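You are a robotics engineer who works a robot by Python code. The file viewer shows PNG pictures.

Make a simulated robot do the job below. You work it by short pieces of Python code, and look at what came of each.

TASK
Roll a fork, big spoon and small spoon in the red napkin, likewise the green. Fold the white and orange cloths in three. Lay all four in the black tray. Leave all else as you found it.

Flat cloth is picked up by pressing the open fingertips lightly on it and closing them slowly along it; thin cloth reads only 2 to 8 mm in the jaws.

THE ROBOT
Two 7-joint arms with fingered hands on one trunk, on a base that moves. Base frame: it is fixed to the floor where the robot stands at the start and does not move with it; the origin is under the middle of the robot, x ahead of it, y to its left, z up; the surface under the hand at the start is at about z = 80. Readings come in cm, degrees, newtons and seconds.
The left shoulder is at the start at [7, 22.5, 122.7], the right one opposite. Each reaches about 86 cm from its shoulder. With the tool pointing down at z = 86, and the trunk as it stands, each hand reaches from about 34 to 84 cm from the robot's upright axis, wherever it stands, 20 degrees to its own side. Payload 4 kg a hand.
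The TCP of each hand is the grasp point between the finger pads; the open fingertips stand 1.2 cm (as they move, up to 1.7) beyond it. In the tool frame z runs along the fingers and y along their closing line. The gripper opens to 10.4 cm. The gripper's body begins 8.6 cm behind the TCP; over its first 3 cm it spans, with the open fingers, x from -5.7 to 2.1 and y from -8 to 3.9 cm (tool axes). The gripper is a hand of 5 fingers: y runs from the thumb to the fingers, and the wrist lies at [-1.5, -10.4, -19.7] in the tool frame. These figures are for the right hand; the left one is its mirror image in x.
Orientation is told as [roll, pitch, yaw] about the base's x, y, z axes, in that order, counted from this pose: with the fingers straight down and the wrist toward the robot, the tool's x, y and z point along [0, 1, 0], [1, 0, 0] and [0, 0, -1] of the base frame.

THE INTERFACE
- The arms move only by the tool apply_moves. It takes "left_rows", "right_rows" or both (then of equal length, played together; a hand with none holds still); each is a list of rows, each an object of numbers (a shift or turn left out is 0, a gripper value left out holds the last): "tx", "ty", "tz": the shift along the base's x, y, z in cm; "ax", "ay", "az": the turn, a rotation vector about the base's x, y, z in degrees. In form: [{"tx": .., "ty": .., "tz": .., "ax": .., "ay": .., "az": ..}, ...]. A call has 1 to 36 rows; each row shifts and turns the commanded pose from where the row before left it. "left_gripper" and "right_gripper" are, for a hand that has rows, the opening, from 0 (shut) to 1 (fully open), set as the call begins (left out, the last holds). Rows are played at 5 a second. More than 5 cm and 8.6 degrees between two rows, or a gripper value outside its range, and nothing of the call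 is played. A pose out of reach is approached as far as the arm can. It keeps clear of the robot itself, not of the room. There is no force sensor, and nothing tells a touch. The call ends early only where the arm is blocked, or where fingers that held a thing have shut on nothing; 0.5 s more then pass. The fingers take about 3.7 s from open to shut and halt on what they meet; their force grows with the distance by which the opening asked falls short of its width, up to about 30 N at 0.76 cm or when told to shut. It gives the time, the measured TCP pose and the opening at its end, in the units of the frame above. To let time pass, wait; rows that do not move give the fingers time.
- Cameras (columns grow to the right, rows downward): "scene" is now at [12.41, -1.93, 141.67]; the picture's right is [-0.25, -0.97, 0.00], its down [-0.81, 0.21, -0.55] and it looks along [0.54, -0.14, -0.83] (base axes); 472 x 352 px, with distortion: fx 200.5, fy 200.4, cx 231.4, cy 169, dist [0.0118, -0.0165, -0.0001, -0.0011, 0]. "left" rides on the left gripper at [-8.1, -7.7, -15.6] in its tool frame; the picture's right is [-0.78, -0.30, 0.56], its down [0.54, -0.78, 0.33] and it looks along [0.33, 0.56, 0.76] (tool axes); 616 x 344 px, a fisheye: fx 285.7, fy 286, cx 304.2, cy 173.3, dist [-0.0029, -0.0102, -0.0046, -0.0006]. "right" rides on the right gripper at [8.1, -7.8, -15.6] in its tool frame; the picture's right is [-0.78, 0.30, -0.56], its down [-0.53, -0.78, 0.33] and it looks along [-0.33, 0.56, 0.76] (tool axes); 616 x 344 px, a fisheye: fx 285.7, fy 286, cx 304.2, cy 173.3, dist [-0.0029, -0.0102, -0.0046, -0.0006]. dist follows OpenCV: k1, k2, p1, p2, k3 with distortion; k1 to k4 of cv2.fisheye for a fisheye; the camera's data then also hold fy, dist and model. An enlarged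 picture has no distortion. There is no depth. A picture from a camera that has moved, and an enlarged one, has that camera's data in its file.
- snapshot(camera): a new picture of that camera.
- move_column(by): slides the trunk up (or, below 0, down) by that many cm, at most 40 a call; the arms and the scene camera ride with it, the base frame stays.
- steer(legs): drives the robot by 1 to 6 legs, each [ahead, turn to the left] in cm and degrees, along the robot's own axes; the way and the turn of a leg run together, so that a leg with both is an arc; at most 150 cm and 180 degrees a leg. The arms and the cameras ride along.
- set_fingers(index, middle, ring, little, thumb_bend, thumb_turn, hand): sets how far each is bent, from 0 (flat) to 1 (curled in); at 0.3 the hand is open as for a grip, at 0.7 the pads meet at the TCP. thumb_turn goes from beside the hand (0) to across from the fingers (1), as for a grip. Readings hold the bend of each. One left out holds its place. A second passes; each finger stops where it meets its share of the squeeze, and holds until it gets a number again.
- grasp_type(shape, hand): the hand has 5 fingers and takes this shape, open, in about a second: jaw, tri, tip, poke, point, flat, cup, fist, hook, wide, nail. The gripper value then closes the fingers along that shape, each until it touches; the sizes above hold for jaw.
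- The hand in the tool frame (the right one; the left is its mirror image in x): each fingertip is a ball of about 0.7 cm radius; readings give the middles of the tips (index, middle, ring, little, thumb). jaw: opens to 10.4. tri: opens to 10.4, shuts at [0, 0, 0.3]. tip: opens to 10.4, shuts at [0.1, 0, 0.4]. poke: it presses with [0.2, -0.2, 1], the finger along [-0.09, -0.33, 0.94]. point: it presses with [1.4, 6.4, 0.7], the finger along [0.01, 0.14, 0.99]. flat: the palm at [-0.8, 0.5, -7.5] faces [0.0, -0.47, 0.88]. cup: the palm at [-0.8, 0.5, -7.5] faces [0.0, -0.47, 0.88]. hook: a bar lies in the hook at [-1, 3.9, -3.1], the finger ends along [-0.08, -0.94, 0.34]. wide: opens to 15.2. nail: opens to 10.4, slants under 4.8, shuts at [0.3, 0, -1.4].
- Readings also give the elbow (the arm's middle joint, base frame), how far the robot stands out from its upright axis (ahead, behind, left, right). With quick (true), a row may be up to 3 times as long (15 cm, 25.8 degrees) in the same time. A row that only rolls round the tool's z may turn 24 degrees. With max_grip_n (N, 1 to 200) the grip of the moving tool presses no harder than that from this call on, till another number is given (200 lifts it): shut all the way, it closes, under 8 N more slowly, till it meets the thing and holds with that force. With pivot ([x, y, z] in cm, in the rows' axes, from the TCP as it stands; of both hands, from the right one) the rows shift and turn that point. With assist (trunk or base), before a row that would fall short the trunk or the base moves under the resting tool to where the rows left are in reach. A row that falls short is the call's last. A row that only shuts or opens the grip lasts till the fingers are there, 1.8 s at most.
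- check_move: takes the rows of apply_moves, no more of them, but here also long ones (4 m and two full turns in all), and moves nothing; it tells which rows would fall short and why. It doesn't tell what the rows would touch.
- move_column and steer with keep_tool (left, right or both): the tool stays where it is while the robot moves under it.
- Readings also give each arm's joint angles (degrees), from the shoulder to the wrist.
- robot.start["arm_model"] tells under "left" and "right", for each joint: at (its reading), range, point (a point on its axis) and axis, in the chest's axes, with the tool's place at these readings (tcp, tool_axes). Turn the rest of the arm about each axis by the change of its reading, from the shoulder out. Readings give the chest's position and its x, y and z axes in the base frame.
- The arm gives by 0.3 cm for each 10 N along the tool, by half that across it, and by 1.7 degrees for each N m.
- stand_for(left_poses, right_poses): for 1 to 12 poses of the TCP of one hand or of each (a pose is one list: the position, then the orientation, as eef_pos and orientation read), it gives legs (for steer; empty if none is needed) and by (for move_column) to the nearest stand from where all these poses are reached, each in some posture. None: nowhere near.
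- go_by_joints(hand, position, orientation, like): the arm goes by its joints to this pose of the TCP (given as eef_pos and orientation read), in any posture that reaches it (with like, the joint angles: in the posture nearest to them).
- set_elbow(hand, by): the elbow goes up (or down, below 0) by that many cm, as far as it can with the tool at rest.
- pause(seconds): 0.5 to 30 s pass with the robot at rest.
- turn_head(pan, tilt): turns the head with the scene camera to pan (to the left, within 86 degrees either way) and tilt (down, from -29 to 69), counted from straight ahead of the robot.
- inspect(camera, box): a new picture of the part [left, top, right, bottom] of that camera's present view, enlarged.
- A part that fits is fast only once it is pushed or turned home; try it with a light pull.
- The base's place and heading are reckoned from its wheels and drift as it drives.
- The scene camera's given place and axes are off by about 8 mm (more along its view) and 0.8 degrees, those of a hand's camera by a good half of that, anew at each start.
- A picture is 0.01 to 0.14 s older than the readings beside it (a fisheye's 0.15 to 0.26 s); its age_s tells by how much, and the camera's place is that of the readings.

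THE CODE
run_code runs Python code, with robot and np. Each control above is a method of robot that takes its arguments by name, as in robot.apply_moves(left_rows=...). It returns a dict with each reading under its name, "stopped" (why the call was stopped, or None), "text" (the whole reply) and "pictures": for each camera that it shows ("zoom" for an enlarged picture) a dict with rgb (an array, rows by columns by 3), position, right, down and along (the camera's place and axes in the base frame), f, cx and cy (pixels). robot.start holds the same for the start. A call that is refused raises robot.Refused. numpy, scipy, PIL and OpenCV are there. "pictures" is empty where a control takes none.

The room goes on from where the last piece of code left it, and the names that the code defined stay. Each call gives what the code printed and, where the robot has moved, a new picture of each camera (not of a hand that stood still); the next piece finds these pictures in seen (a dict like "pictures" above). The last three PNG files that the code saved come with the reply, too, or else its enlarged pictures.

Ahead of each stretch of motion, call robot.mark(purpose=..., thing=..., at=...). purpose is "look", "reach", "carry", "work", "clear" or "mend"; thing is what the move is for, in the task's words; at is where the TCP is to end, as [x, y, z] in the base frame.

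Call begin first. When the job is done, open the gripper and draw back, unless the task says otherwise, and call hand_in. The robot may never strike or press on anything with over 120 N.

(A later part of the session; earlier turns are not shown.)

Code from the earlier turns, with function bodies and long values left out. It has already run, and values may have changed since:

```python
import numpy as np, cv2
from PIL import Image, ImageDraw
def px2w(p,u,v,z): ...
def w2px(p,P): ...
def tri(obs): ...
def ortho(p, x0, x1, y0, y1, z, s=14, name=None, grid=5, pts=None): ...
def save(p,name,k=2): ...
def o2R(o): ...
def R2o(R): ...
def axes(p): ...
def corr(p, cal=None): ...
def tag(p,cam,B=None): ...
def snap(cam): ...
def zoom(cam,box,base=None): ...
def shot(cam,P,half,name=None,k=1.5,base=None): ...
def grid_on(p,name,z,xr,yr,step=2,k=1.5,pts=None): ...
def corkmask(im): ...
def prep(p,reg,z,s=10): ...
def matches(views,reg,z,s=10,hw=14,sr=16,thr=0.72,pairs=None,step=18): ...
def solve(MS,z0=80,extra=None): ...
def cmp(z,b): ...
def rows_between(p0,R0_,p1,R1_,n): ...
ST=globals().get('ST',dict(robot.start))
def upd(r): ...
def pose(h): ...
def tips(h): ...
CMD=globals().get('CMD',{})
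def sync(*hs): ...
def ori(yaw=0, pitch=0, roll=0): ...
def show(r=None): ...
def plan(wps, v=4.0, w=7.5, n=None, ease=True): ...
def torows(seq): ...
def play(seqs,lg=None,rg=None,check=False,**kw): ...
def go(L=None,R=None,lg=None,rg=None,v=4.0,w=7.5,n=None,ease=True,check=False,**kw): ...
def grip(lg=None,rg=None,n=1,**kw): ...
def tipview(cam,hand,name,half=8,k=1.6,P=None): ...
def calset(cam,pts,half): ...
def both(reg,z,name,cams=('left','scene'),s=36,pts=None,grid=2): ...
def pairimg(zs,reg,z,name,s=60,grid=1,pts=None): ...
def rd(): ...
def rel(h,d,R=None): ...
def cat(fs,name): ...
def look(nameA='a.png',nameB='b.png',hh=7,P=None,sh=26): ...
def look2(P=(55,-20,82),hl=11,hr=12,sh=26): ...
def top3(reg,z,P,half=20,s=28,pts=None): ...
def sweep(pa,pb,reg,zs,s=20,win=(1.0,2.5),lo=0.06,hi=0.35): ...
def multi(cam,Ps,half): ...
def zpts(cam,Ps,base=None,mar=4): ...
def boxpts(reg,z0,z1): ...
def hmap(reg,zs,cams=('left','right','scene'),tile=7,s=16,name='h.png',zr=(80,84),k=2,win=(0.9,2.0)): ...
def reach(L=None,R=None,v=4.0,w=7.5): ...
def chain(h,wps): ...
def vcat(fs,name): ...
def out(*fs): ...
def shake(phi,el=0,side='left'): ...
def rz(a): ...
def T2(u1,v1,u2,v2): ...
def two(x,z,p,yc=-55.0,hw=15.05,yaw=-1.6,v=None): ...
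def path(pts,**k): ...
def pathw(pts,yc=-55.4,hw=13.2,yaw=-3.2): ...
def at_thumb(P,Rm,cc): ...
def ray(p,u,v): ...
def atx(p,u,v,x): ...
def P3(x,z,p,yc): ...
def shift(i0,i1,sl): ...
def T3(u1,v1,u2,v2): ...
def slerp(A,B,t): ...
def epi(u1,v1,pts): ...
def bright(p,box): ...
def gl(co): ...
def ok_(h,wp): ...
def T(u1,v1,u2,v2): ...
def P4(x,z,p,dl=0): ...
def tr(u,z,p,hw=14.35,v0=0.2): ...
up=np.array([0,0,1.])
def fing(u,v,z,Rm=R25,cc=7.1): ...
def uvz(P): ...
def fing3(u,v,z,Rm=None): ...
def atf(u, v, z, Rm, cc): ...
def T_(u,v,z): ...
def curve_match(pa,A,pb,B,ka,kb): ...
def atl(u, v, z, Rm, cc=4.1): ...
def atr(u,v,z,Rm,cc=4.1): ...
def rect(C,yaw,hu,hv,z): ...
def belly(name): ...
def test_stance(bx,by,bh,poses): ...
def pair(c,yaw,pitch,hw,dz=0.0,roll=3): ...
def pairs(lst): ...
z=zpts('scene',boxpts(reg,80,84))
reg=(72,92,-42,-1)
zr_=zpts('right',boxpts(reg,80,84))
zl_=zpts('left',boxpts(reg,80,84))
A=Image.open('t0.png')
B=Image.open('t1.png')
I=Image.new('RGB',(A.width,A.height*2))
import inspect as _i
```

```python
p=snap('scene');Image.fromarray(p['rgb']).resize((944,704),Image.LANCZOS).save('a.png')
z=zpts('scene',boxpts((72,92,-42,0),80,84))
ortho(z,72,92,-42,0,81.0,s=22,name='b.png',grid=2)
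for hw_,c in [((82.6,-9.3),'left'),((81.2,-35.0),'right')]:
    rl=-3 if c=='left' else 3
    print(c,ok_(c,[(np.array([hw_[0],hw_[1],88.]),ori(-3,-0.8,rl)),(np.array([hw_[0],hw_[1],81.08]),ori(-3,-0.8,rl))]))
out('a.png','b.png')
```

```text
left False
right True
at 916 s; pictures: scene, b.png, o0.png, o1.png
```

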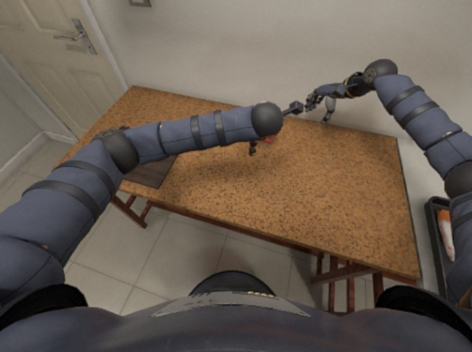

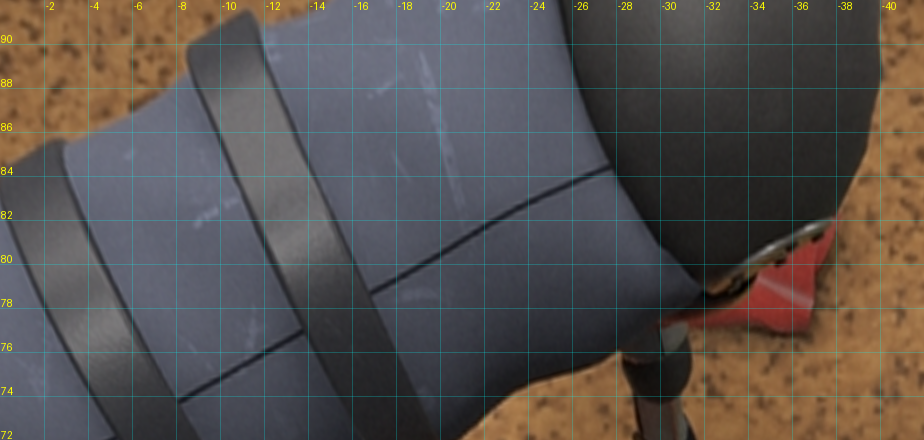

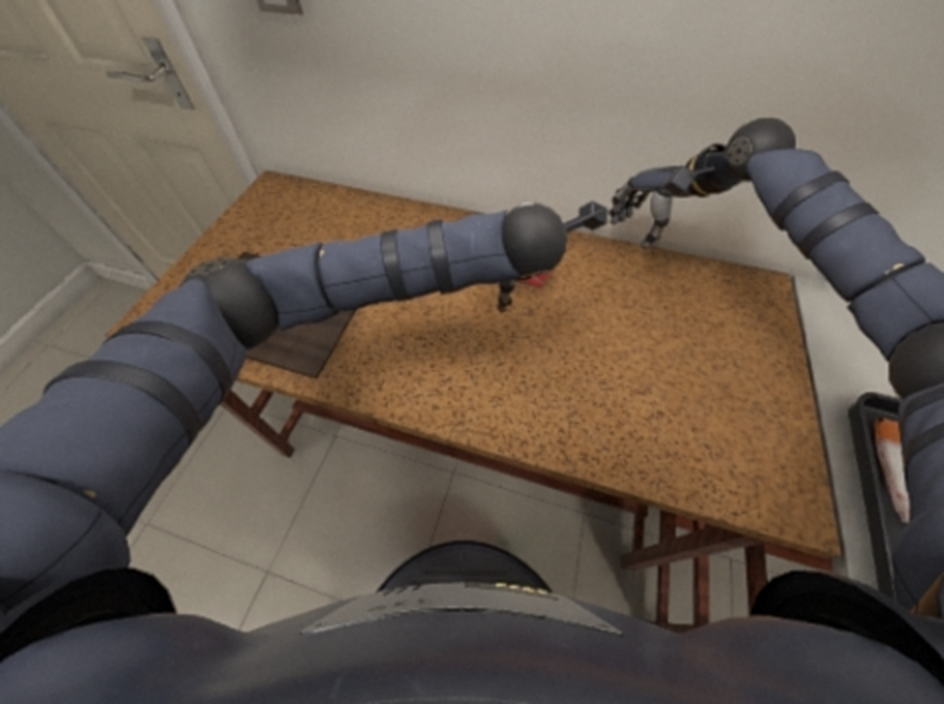

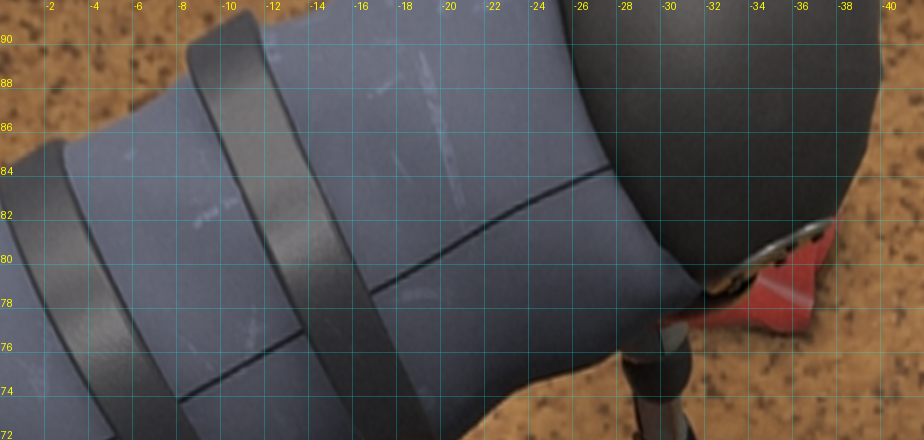

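```python
PL=np.array([82.6,-9.3,81.08]);PR=np.array([81.2,-35.0,81.08])
RL=ori(-3,-0.8,-3);RR=ori(-3,-0.8,3)
reach(L=[(PL+up*7,RL),(PL,RL)])
b=np.array(ST['robot x, y, heading'],float);print(b)
for d,dh in [(1,0),(2,0),(3,0),(4,0),(5,0),(3,3),(4,-3)]:
    hd=np.radians(b[2]+dh/2)
    bx,by=b[0]+d*np.cos(hd),b[1]+d*np.sin(hd)
    print(d,dh,test_stance(bx,by,b[2]+dh,[('left',(PL,RL)),('right',(PR,RR)),('left',(PL+up*7,RL)),('right',(PR+up*7,RR))]))
print({k:v for k,v in ST.items() if 'stand' in k or 'out' in k})
```

```text
13 rows left hand would fall short: row 12, 13 (row 12: the arm is stretched; short by 2.1 cm and 0.0 degrees; the last pose is in reach with the trunk moved by -5.0 cm; with assist the robot looks for a place from which the rows are in reach)
left fingertips at the last pose, as now bent (base frame): [[86.2, -10.1, 80.8], [86.3, -8.4, 80.7], [86.4, -6.8, 81.0], [86.7, -5.3, 82.1], [79.1, -9.1, 80.7]]
[ 10.14 -38.91  14.9 ]
1 0 [False, True, True, True]
2 0 [True, True, True, True]
3 0 [True, True, True, True]
4 0 [True, True, True, True]
5 0 [True, True, True, True]
3 3 [True, True, True, True]
4 -3 [True, True, True, True]
{'stands out': [74.0, 27.0, 31.0, 52.0], "left joints allow a turn about the tool's z of": [240.0, -80.0], "right joints allow a turn about the tool's z of": [140.0, -50.0], 'left hand out of reach, approached as far as the arm can': "row 18 (row 18: the arm would meet the robot's body; short by 0.3 cm and 1.0 degrees)"}
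at 916 s; pictures: scene
```

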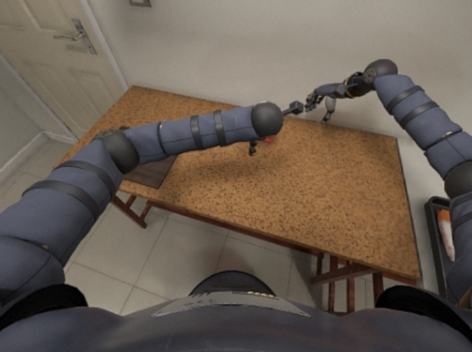

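```python
robot.mark(purpose='reach',thing='red napkin roll',at=[82.6,-9.3,87])
r=robot.steer(legs=[[3.5,0]]);upd(r);sync();print(r['stopped'])
pl,Rl=pose('left');pr,Rr=pose('right')
HL=PL+up*6;HR=PR+up*6
L=[((pl+HL)/2+up*1.5,slerp(Rl,RL,0.55)),(HL,RL)];R=[((pr+HR)/2+up*1.5,slerp(Rr,RR,0.55)),(HR,RR)]
if reach(L=L,R=R):
    go(L=L,R=R,lg=1.0,rg=1.0,v=3.0,w=6)
rd();show()
look(P=np.array([82,-22,81.]),sh=22)
out('a.png','b.png')
```

```text
None
8 rows ok
left [82.53, -9.3, 87.1] [-2.8, -0.9, -3.0] w 9.76 err [-0.07  0.    0.02] elbow [41.9, 0.4, 111.3] q [69.0, 15.6, -75.6, 47.8, 61.3, -45.3, 17.7]
right [81.17, -34.94, 87.08] [3.0, -0.6, -2.9] w 10.18 err [-0.03  0.06  0.  ] elbow [53.9, -63.2, 105.4] q [54.4, 25.3, -62.0, 80.6, 23.7, -75.7, 67.9]
t 920.2 base [13.75, -37.67, 14.8] chest z 122.39
at 925 s; pictures: scene, right, left, b.png, o0.png, o1.png
```

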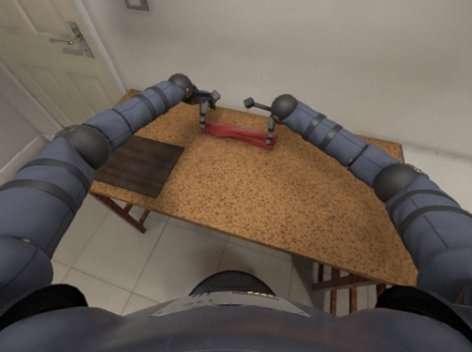

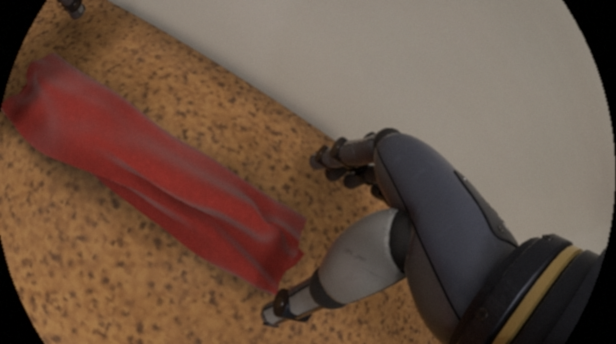

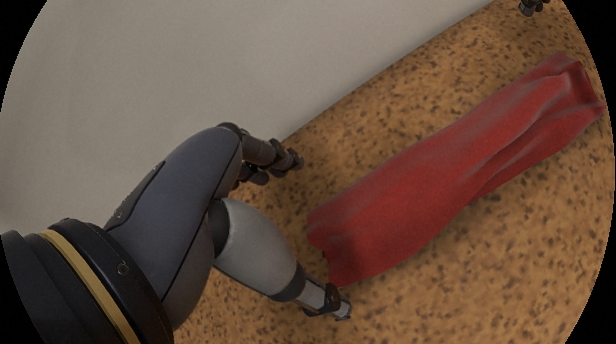

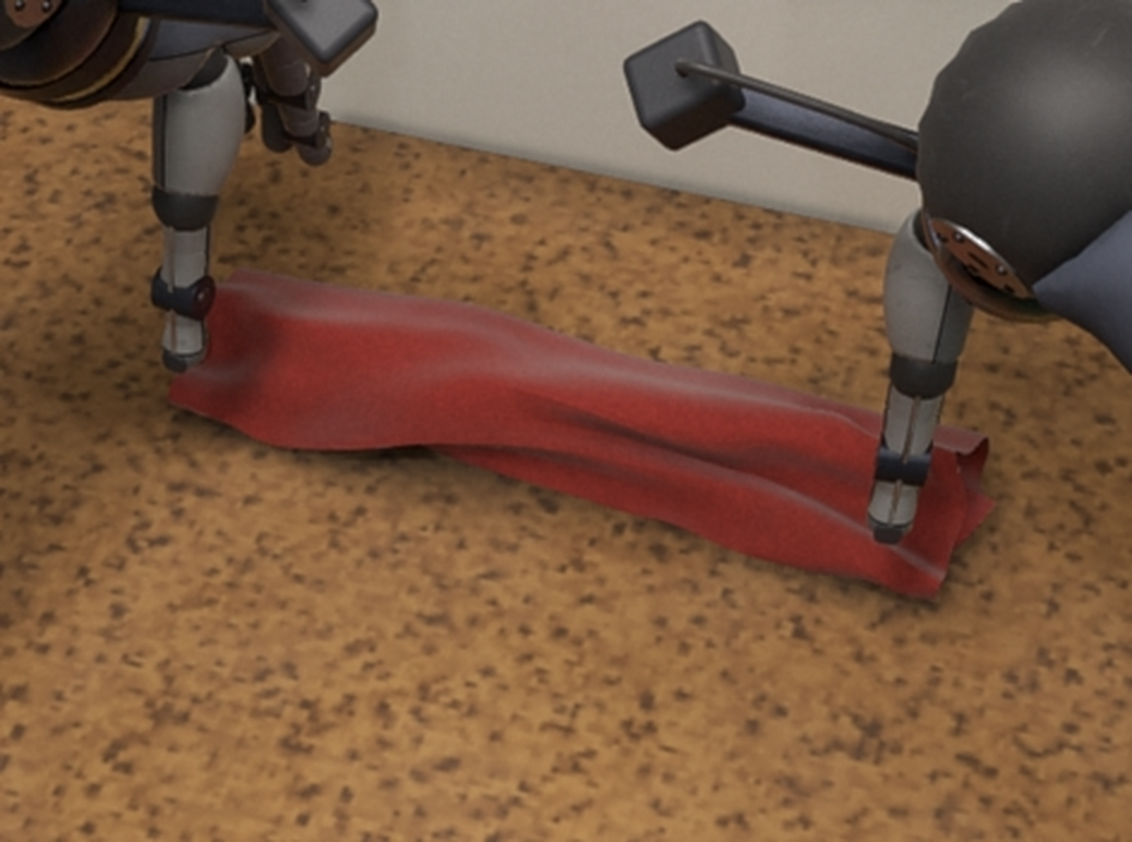

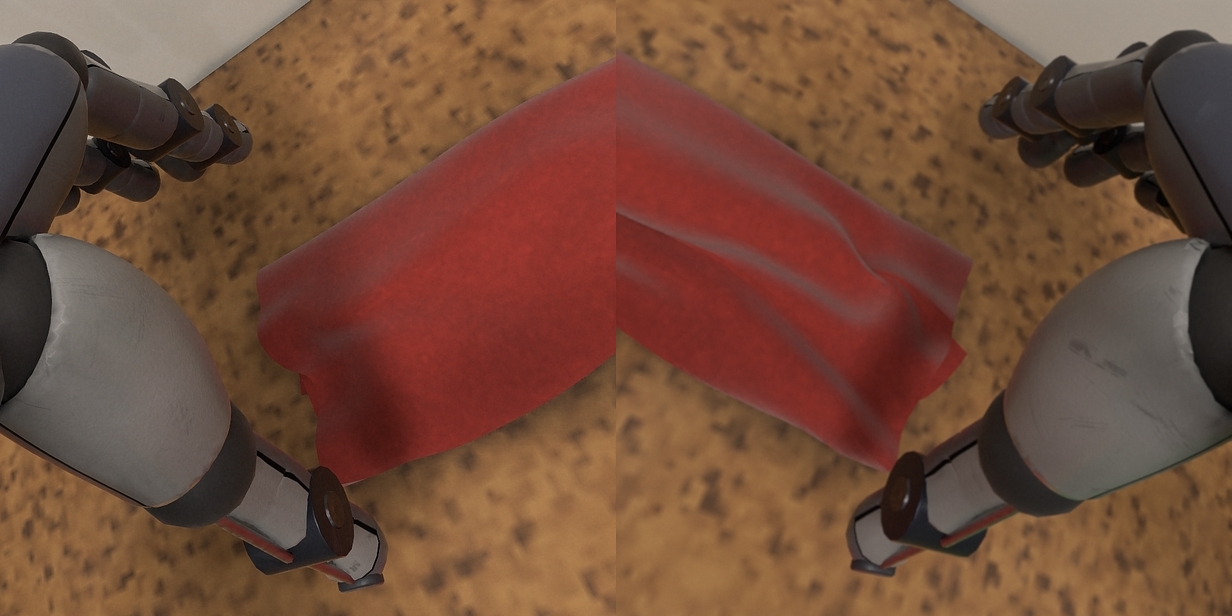

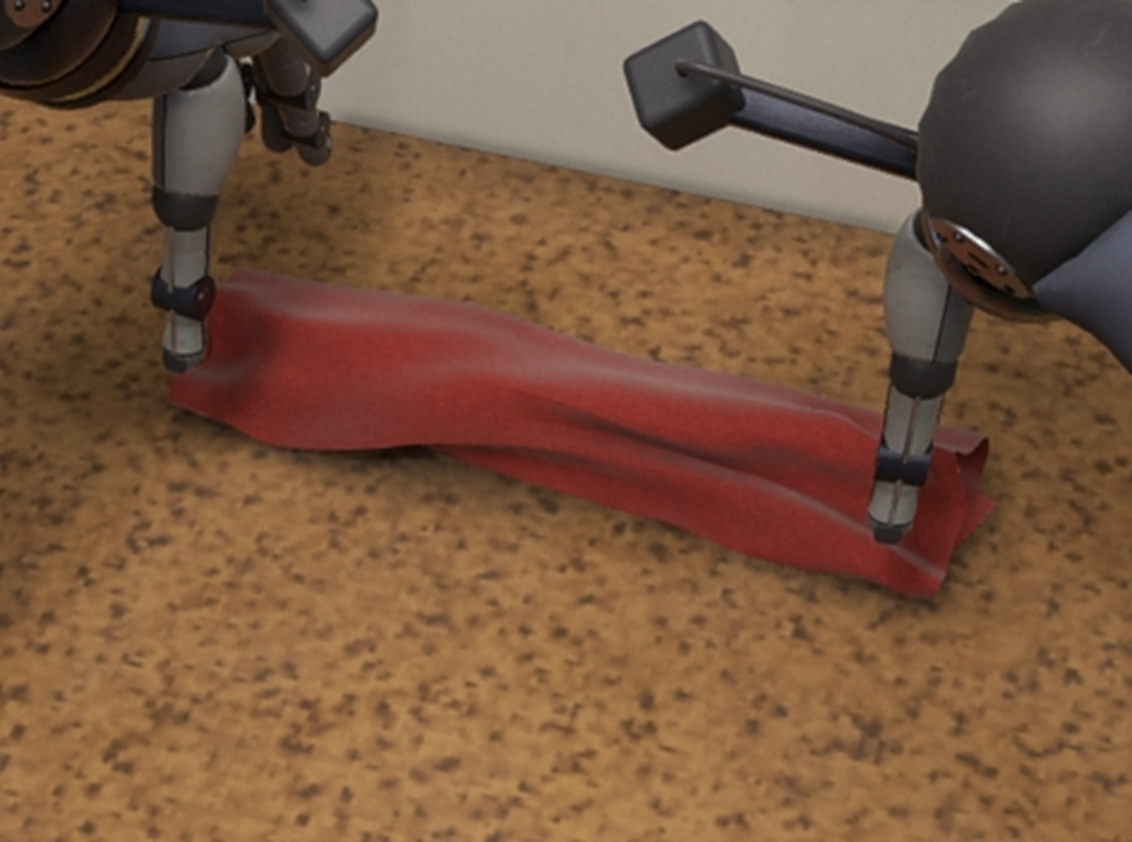

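```python
ims=[]
reg=(74,91,-41,-3)
for c in ('scene','left','right'):
    z=zpts(c,boxpts(reg,80,83))
    ortho(z,*reg,80.8,s=26,name=f'm_{c}.png',grid=2);ims.append(Image.open(f'm_{c}.png').convert('RGB'))
W=ims[0].width;H=sum(i.height for i in ims);I=Image.new('RGB',(W,H));y=0
for i in ims:I.paste(i,(0,y));y+=i.height
I.save('a.png')
hmap((75,90,-39,-5),np.arange(79.8,85.1,0.2),zr=(80,85),name='h.png')
print(tips('left'),tips('right'))
out('a.png','h.png')
```

```text
[[ 87.87286356 -10.25017845  86.8067938 ]
 [ 88.43286544  -8.55726606  86.77011232]
 [ 88.69898001  -6.8208507   87.09789996]
 [ 88.43609219  -5.18532833  88.88567974]
 [ 76.54159603  -8.97202753  86.88493727]] [[ 86.98707385 -34.6074421   86.84302514]
 [ 87.00411064 -36.26763182  86.74721364]
 [ 87.07038961 -37.87709132  86.97513298]
 [ 86.33102513 -39.48858164  88.58436855]
 [ 75.33881083 -34.6725484   86.78707926]]
at 941 s; pictures: h.png, o0.png, o1.png
```

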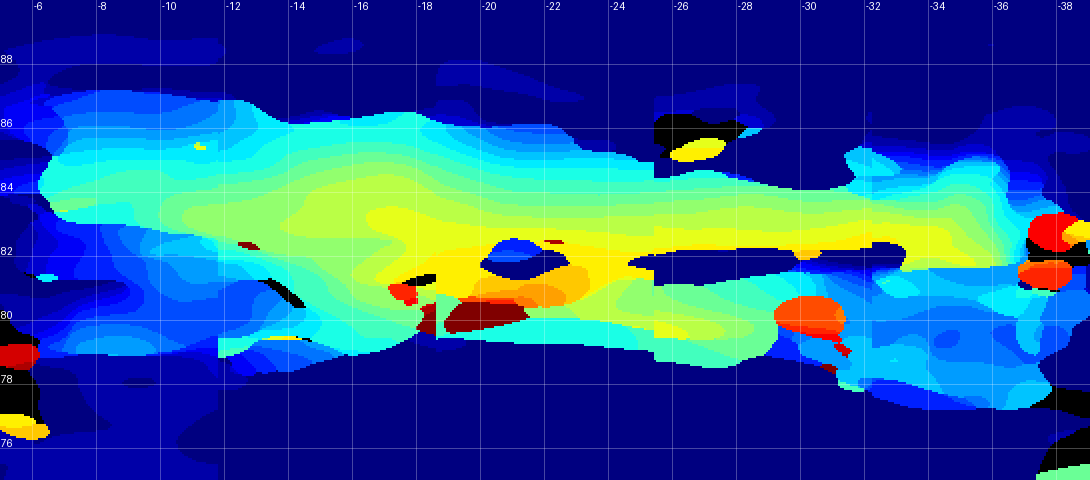

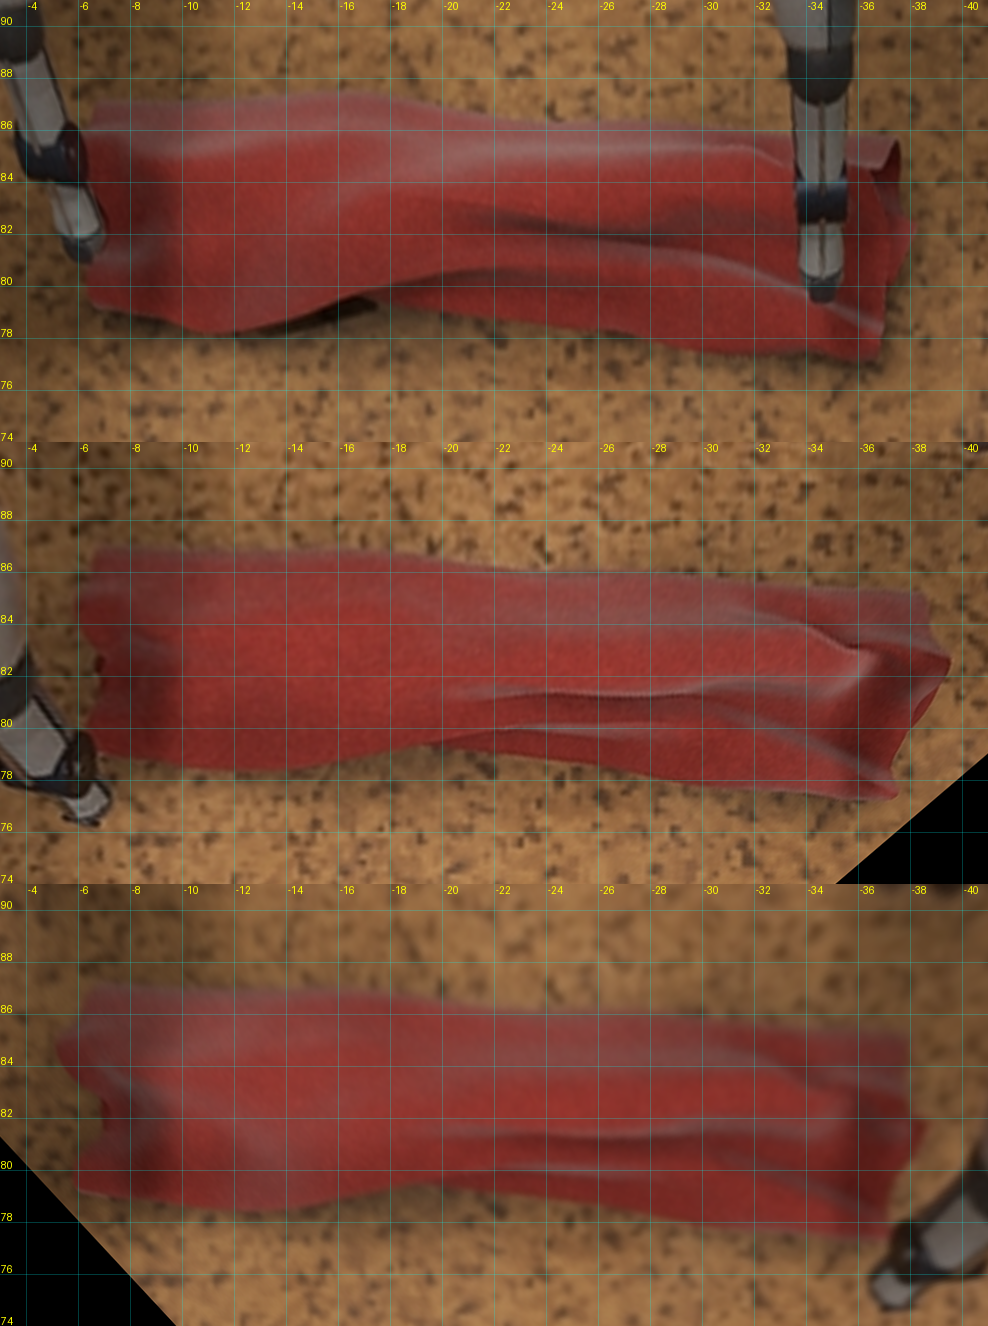

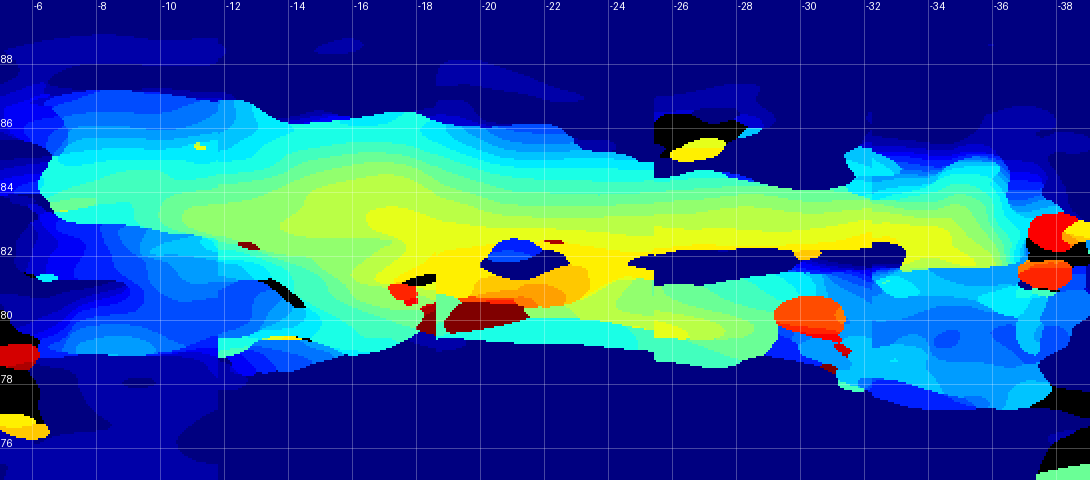

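```python
PL=np.array([82.8,-9.5,81.08]);PR=np.array([81.35,-34.7,81.08])
robot.mark(purpose='reach',thing='red napkin roll',at=PL.tolist())
L=[(PL+up*2.5,RL),(PL,RL)];R=[(PR+up*2.5,RR),(PR,RR)]
if reach(L=L,R=R):
    go(L=L,R=R,v=1.4)
    show()
    print(tips('left').round(2),tips('right').round(2))
    grip(lg=0.42,rg=0.42,n=11)
rd();show()
look(P=np.array([82,-22,81.]),sh=22)
out('a.png','b.png')
```

```text
2 rows ok
left [82.77, -9.56, 81.14] [-2.9, -0.9, -3.0] w 9.76 err [-0.03 -0.06  0.06] elbow [42.4, -3.0, 108.8] q [64.7, 9.6, -74.1, 35.3, 62.8, -38.2, 10.2]
right [81.27, -34.64, 81.18] [3.0, -0.8, -2.9] w 10.18 err [-0.08  0.06  0.1 ] elbow [52.7, -62.0, 103.2] q [50.4, 22.5, -63.1, 73.3, 19.4, -68.2, 69.1]
t 943.7 base [13.75, -37.67, 14.8] chest z 122.39
[[ 88.51 -10.52  80.92]
 [ 88.67  -8.82  80.81]
 [ 88.94  -7.08  81.13]
 [ 88.68  -5.44  82.92]
 [ 76.78  -9.23  80.92]] [[ 87.09 -34.31  80.96]
 [ 87.11 -35.97  80.87]
 [ 87.17 -37.58  81.1 ]
 [ 86.43 -39.19  82.7 ]
 [ 75.44 -34.37  80.87]]
left [82.74, -9.55, 81.24] [-2.9, -1.0, -3.0] w 1.05 err [-0.06 -0.05  0.16] elbow [42.4, -2.9, 108.8] q [64.7, 9.8, -74.2, 35.7, 62.7, -38.2, 10.4]
right [81.41, -34.71, 81.33] [3.2, -1.0, -3.0] w 0.77 err [ 0.06 -0.01  0.25] elbow [52.7, -62.0, 103.3] q [50.4, 22.6, -63.1, 73.4, 19.3, -68.1, 69.2]
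t 948.0 base [13.75, -37.67, 14.8] chest z 122.39
at 949 s; pictures: scene, right, left, b.png, o0.png, o1.png
```

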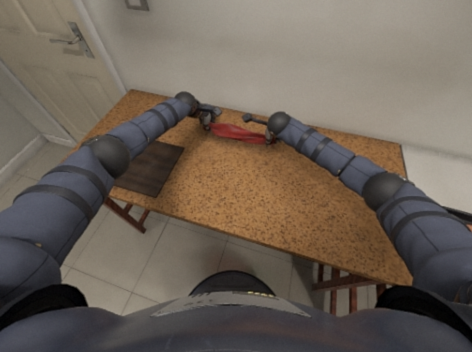

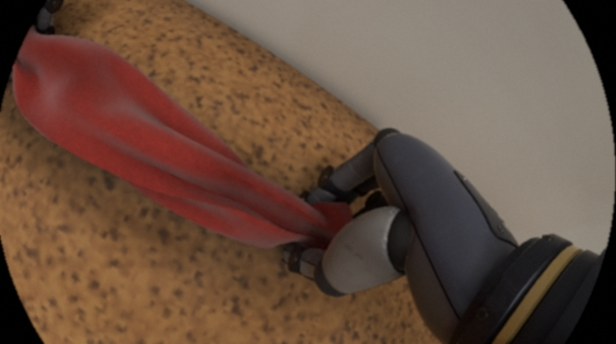

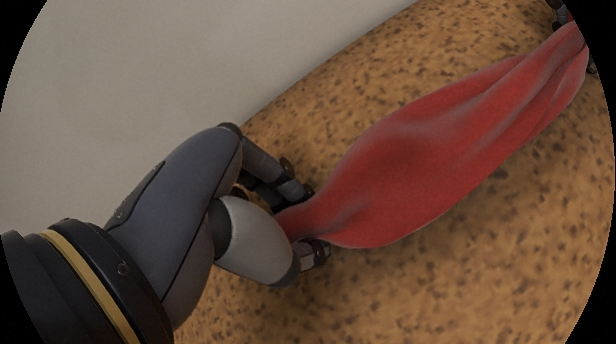

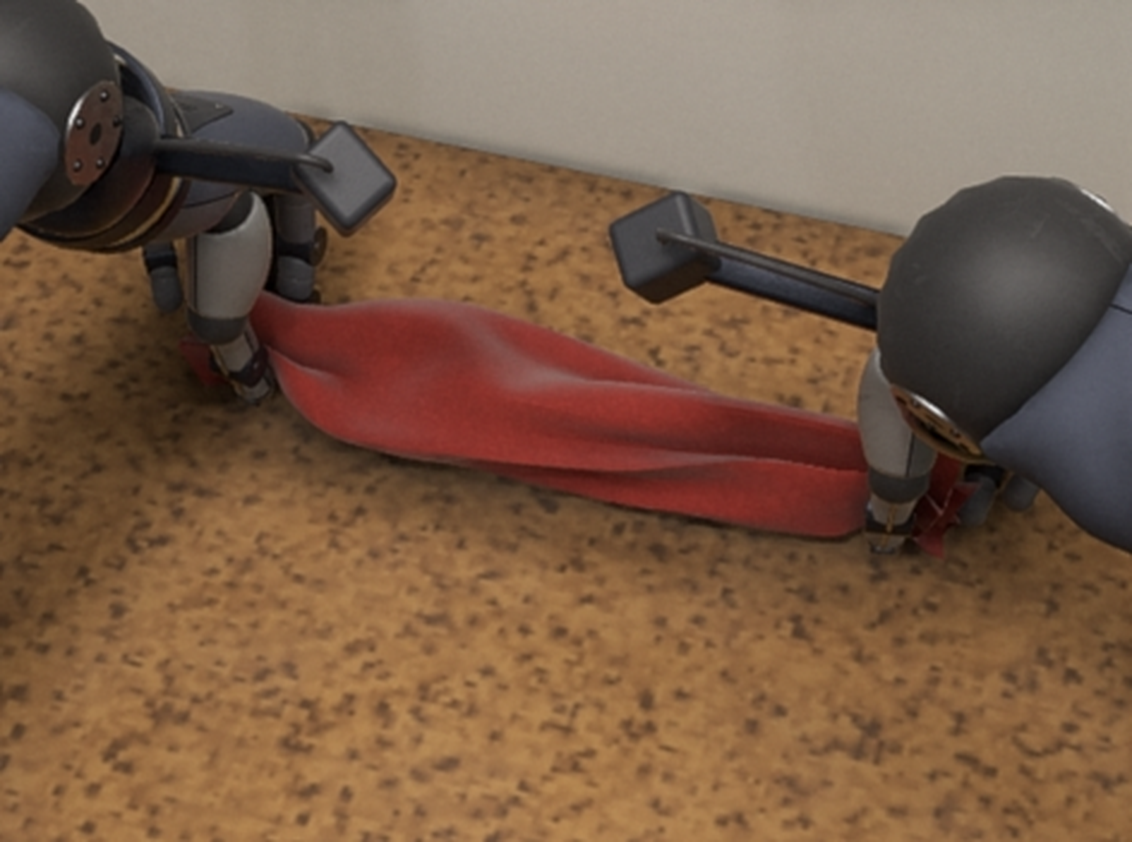

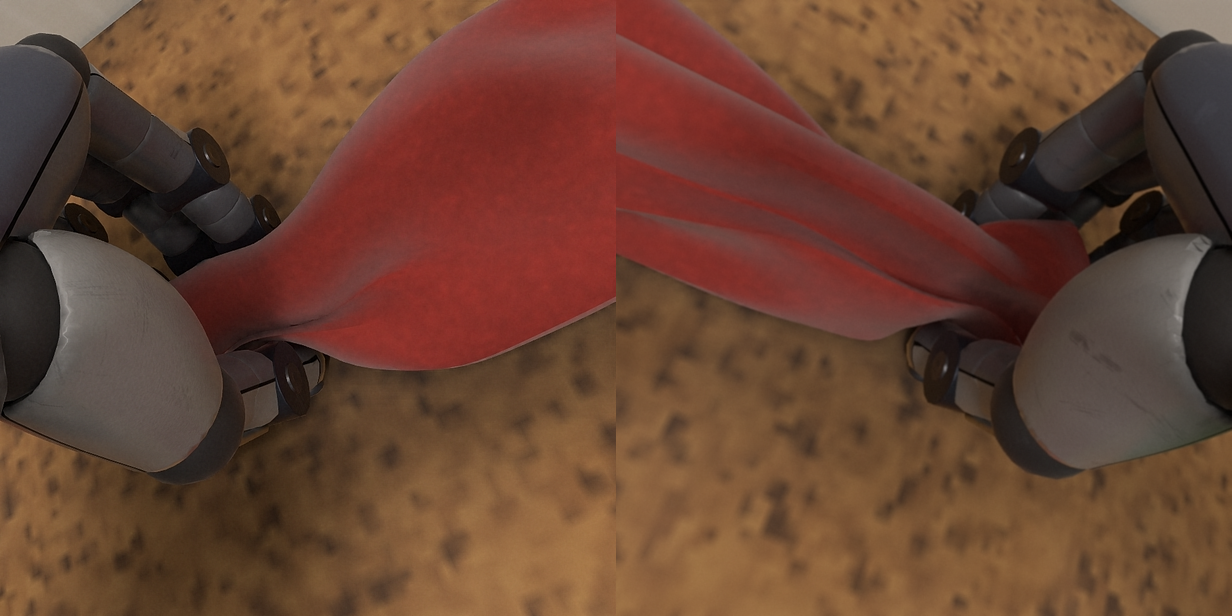

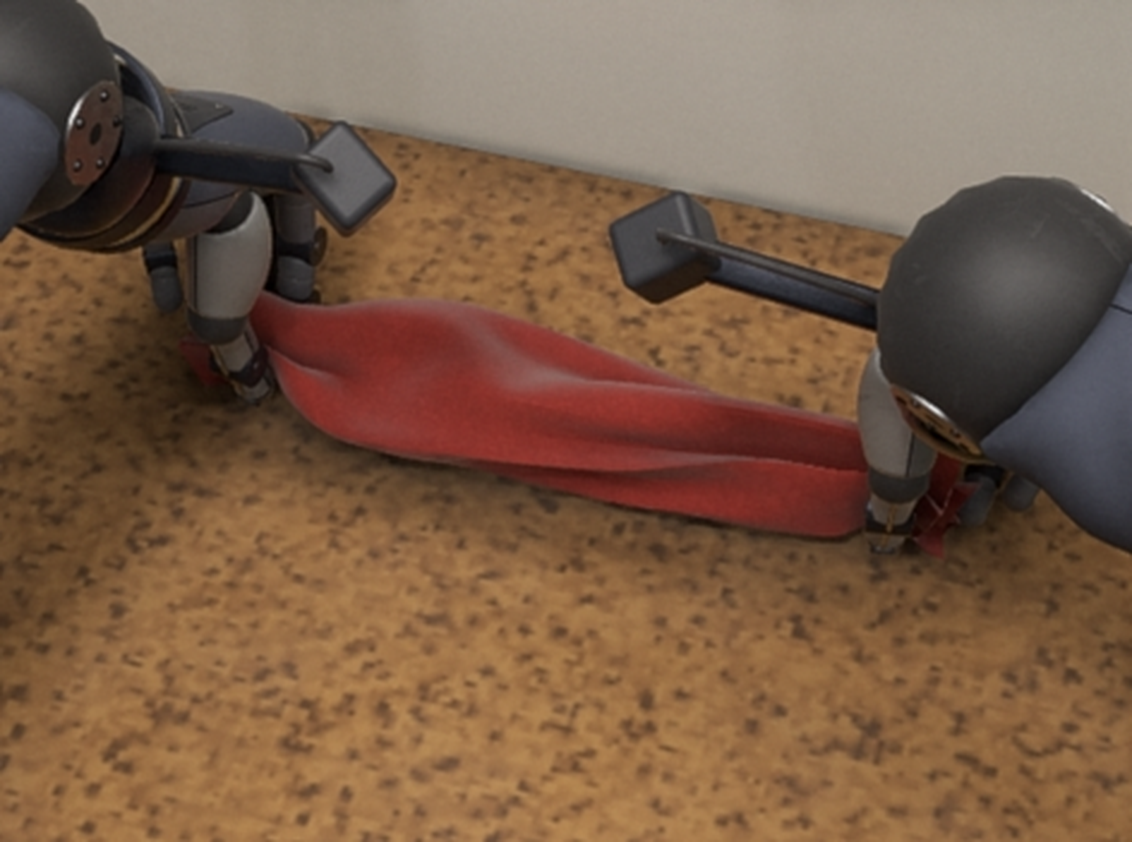

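```python
print(tips('left').round(2),tips('right').round(2))
for k,v in ST.items():
    if any(s in k for s in ('grip','open','bend','finger')): print(k,v)
print(CMD)
import dis;dis.dis(grip)
```

```text
[[ 83.52 -10.25  80.88]
 [ 83.74  -8.52  80.72]
 [ 83.2   -6.88  81.08]
 [ 83.43  -5.3   82.22]
 [ 80.95  -9.44  80.85]] [[ 82.22 -34.05  80.88]
 [ 82.29 -35.78  80.9 ]
 [ 81.62 -37.44  81.04]
 [ 81.73 -38.98  82.32]
 [ 79.71 -34.59  80.97]]
left_gripper_width 1.05
left_bend [0.68, 0.69, 0.71, 0.71, 0.62, 1.0]
left_fingertips [[-0.64, 0.81, 0.41], [1.11, 0.94, 0.48], [2.7, 0.32, 0.03], [4.23, 0.48, -1.19], [0.03, -1.8, 0.36]]
right_gripper_width 0.77
right_bend [0.68, 0.68, 0.71, 0.71, 0.64, 1.0]
right_fingertips [[0.67, 0.77, 0.5], [-1.05, 0.93, 0.39], [-2.73, 0.35, 0.14], [-4.19, 0.56, -1.22], [0.01, -1.71, 0.33]]
{'left': (array([82.8 , -9.5 , 81.08]), array([[ 0.05299395,  0.99853219,  0.01118488],
       [ 0.9972227 , -0.05233085, -0.05299395],
       [-0.05233085,  0.01396218, -0.99853219]])), 'right': (array([ 81.35, -34.7 ,  81.08]), array([[ 0.05153451,  0.99853219,  0.01666299],
       [ 0.99729919, -0.05233085,  0.05153451],
       [ 0.05233085,  0.01396218, -0.99853219]]))}
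 75           RESUME                   0

 76           BUILD_MAP                0
              STORE_FAST               4 (s)

 77           LOAD_FAST                0 (lg)
              POP_JUMP_IF_NONE        19 (to L1)
              LOAD_GLOBAL              0 (CMD)
              LOAD_CONST               1 ('left')
              BINARY_SUBSCR
              BUILD_LIST               1
              LOAD_FAST                2 (n)
              LOAD_CONST               2 (1)
              BINARY_OP                0 (+)
              BINARY_OP                5 (*)
              LOAD_FAST                4 (s)
              LOAD_CONST               1 ('left')
              STORE_SUBSCR

 78   L1:     LOAD_FAST                1 (rg)
              POP_JUMP_IF_NONE        19 (to L2)
              LOAD_GLOBAL              0 (CMD)
              LOAD_CONST               3 ('right')
              BINARY_SUBSCR
              BUILD_LIST               1
              LOAD_FAST                2 (n)
              LOAD_CONST               2 (1)
              BINARY_OP                0 (+)
              BINARY_OP                5 (*)
              LOAD_FAST                4 (s)
              LOAD_CONST               3 ('right')
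              STORE_SUBSCR

 79   L2:     LOAD_GLOBAL              3 (play + NULL)
              LOAD_FAST_LOAD_FAST     64 (s, lg)
              LOAD_FAST                1 (rg)
              BUILD_TUPLE              3
              BUILD_MAP                0
              LOAD_FAST                3 (kw)
              DICT_MERGE               1
              CALL_FUNCTION_EX         1
              RETURN_VALUE
at 949 s; pictures: none, as the robot has not moved
```

```python
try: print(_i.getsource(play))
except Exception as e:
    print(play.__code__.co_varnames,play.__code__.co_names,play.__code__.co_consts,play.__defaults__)
print([k for k in ST.keys()])
print(ST.get('text','')[:2500])
```

```text
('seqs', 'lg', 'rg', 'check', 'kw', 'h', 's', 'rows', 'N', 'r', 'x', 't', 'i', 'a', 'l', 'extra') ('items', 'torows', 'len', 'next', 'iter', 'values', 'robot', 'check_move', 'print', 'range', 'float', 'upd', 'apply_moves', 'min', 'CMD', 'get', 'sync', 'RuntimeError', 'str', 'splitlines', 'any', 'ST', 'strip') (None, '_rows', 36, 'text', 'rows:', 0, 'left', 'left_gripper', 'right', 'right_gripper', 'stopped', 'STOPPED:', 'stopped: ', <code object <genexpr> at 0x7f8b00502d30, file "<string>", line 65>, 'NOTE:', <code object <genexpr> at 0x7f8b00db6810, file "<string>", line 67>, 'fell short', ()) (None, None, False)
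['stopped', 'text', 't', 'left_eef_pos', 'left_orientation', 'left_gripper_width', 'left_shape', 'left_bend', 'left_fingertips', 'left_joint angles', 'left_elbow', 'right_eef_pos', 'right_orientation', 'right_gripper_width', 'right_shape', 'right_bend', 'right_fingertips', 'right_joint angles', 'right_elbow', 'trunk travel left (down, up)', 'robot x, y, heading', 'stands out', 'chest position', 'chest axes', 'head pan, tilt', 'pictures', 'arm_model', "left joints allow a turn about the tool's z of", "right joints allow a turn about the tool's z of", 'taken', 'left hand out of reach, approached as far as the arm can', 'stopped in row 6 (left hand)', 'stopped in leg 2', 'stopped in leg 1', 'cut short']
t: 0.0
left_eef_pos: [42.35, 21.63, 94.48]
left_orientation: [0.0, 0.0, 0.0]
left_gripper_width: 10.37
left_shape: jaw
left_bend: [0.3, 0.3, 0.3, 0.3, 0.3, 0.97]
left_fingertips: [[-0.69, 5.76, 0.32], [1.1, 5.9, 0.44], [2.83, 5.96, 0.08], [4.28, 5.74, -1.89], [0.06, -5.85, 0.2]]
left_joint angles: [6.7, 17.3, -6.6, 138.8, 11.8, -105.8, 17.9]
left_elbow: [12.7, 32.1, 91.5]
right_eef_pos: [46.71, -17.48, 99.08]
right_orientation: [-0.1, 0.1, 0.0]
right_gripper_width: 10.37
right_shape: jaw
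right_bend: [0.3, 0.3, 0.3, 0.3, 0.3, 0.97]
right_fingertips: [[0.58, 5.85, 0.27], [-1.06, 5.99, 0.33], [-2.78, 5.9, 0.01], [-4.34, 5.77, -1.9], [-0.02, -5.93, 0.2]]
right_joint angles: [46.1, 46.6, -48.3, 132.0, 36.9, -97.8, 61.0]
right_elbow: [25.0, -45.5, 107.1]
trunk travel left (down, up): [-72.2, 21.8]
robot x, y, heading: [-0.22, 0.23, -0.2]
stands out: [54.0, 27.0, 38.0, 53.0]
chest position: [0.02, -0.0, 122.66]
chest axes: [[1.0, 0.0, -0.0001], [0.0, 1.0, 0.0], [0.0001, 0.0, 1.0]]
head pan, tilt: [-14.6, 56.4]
at 949 s; pictures: none, as the robot has not moved
```

```python
grip(lg=0,rg=0,n=3,max_grip_n=22)
show()
robot.mark(purpose='carry',thing='red napkin roll',at=(PL+up*4.5).tolist())
dl=(PL-PR)/np.linalg.norm(PL-PR)
go(L=[(PL+up*4.5+dl*0.15,RL)],R=[(PR+up*4.5-dl*0.15,RR)],n=8)
rd();show()
look(P=np.array([82,-22,83.]),sh=22);belly('c.png')
out('a.png','b.png','c.png')
```

```text
left [82.7, -9.65, 81.32] [-2.9, -1.0, -3.0] w 0.0 err [-0.1  -0.15  0.24] elbow [42.4, -2.9, 108.9] q [64.7, 9.8, -74.2, 35.8, 62.7, -38.3, 10.5]
right [81.33, -34.68, 81.45] [3.2, -1.0, -2.9] w 0.0 err [-0.02  0.02  0.37] elbow [52.7, -62.0, 103.3] q [50.5, 22.6, -63.1, 73.5, 19.3, -68.3, 69.2]
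t 950.3 base [13.75, -37.67, 14.8] chest z 122.39
left [82.72, -9.42, 85.61] [-2.8, -0.9, -3.0] w 0.0 err [-0.09 -0.07  0.03] elbow [42.1, -0.5, 110.8] q [68.2, 14.1, -76.2, 44.7, 62.0, -43.2, 16.4]
right [81.31, -34.8, 85.55] [3.1, -0.8, -2.9] w 0.0 err [-0.03  0.05 -0.03] elbow [53.6, -62.9, 104.9] q [53.4, 24.6, -62.5, 78.7, 22.5, -73.6, 68.4]
t 952.8 base [13.75, -37.67, 14.8] chest z 122.45
at 953 s; pictures: scene, right, left, o0.png, o1.png, o2.png
```

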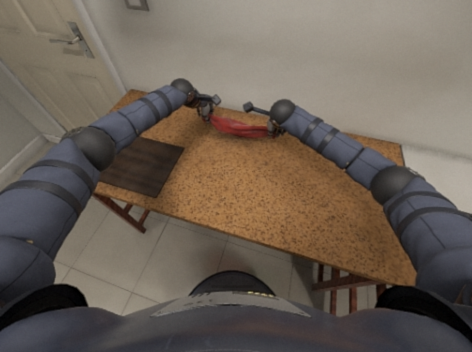

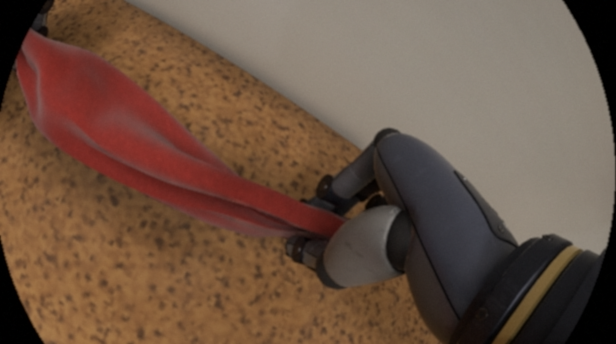

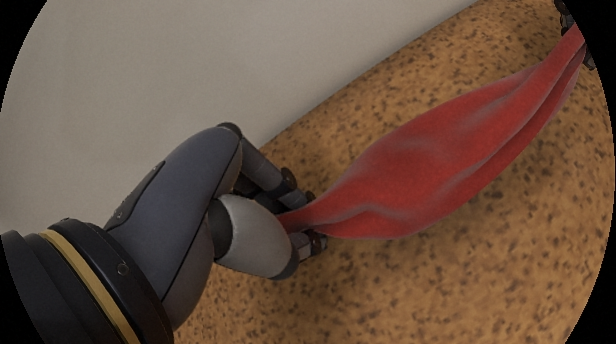

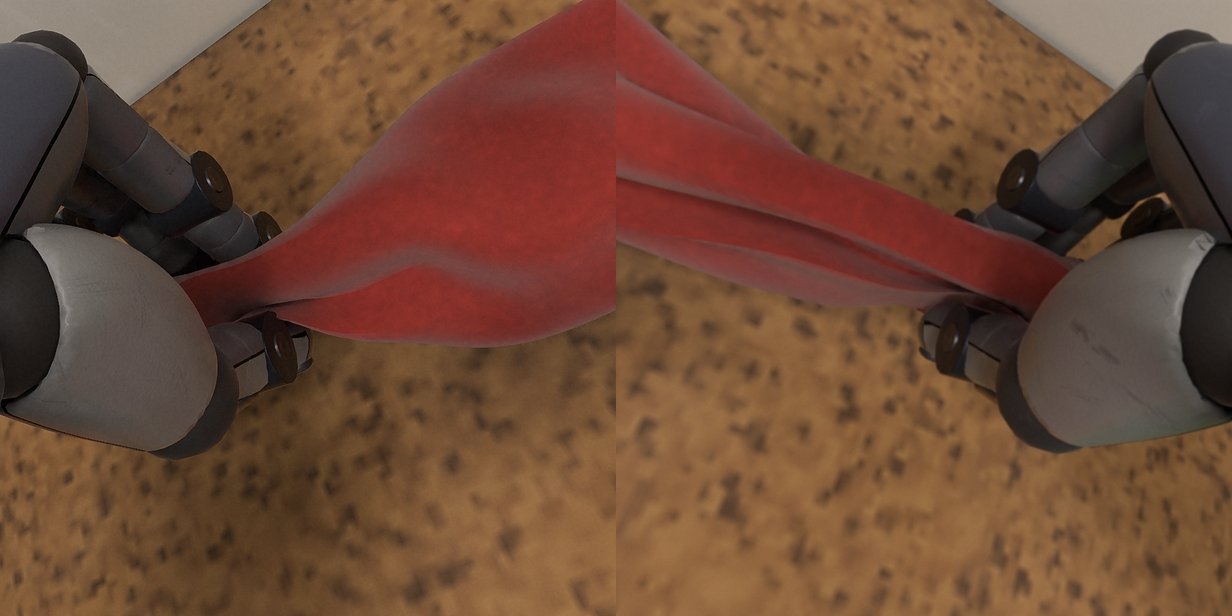

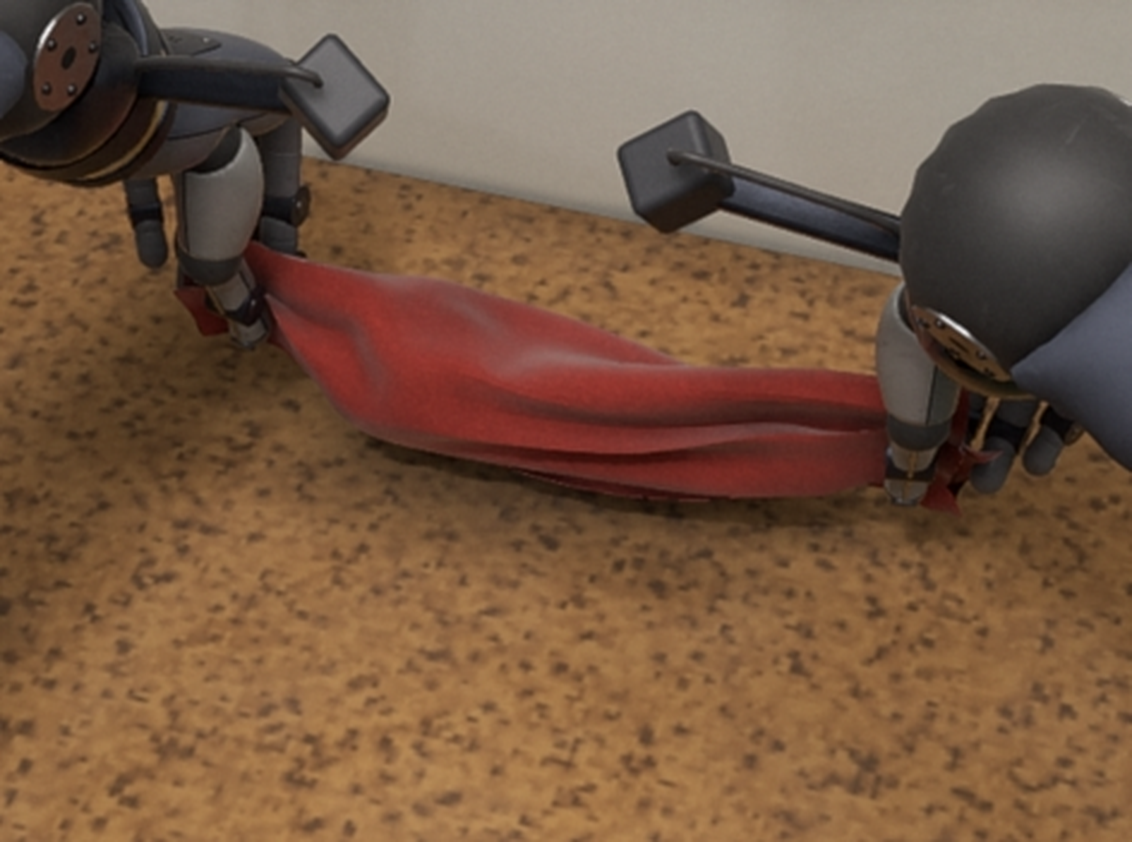

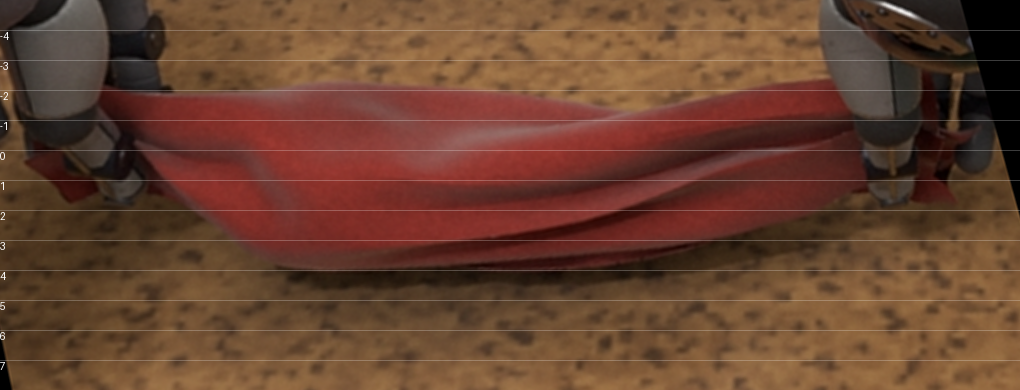

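```python
robot.mark(purpose='carry',thing='red napkin roll',at=(PL+up*8.4).tolist())
go(L=[(PL+up*8.4+dl*0.2,RL)],R=[(PR+up*8.4-dl*0.2,RR)],n=7)
rd();show()
look(P=np.array([82,-22,85.]),sh=22);belly('c.png')
out('a.png','b.png','c.png')
```

```text
left [82.77, -9.34, 89.54] [-2.8, -0.9, -3.0] w 0.0 err [-0.04 -0.04  0.06] elbow [42.1, 0.8, 112.4] q [70.9, 16.3, -75.1, 49.7, 61.6, -47.8, 18.4]
right [81.35, -34.79, 89.47] [3.1, -0.8, -2.9] w 0.0 err [ 0.01  0.11 -0.01] elbow [54.3, -63.2, 106.1] q [55.9, 25.4, -60.6, 82.1, 24.6, -78.4, 66.9]
t 954.9 base [13.75, -37.67, 14.8] chest z 122.45
at 955 s; pictures: scene, right, left, o0.png, o1.png, o2.png
```

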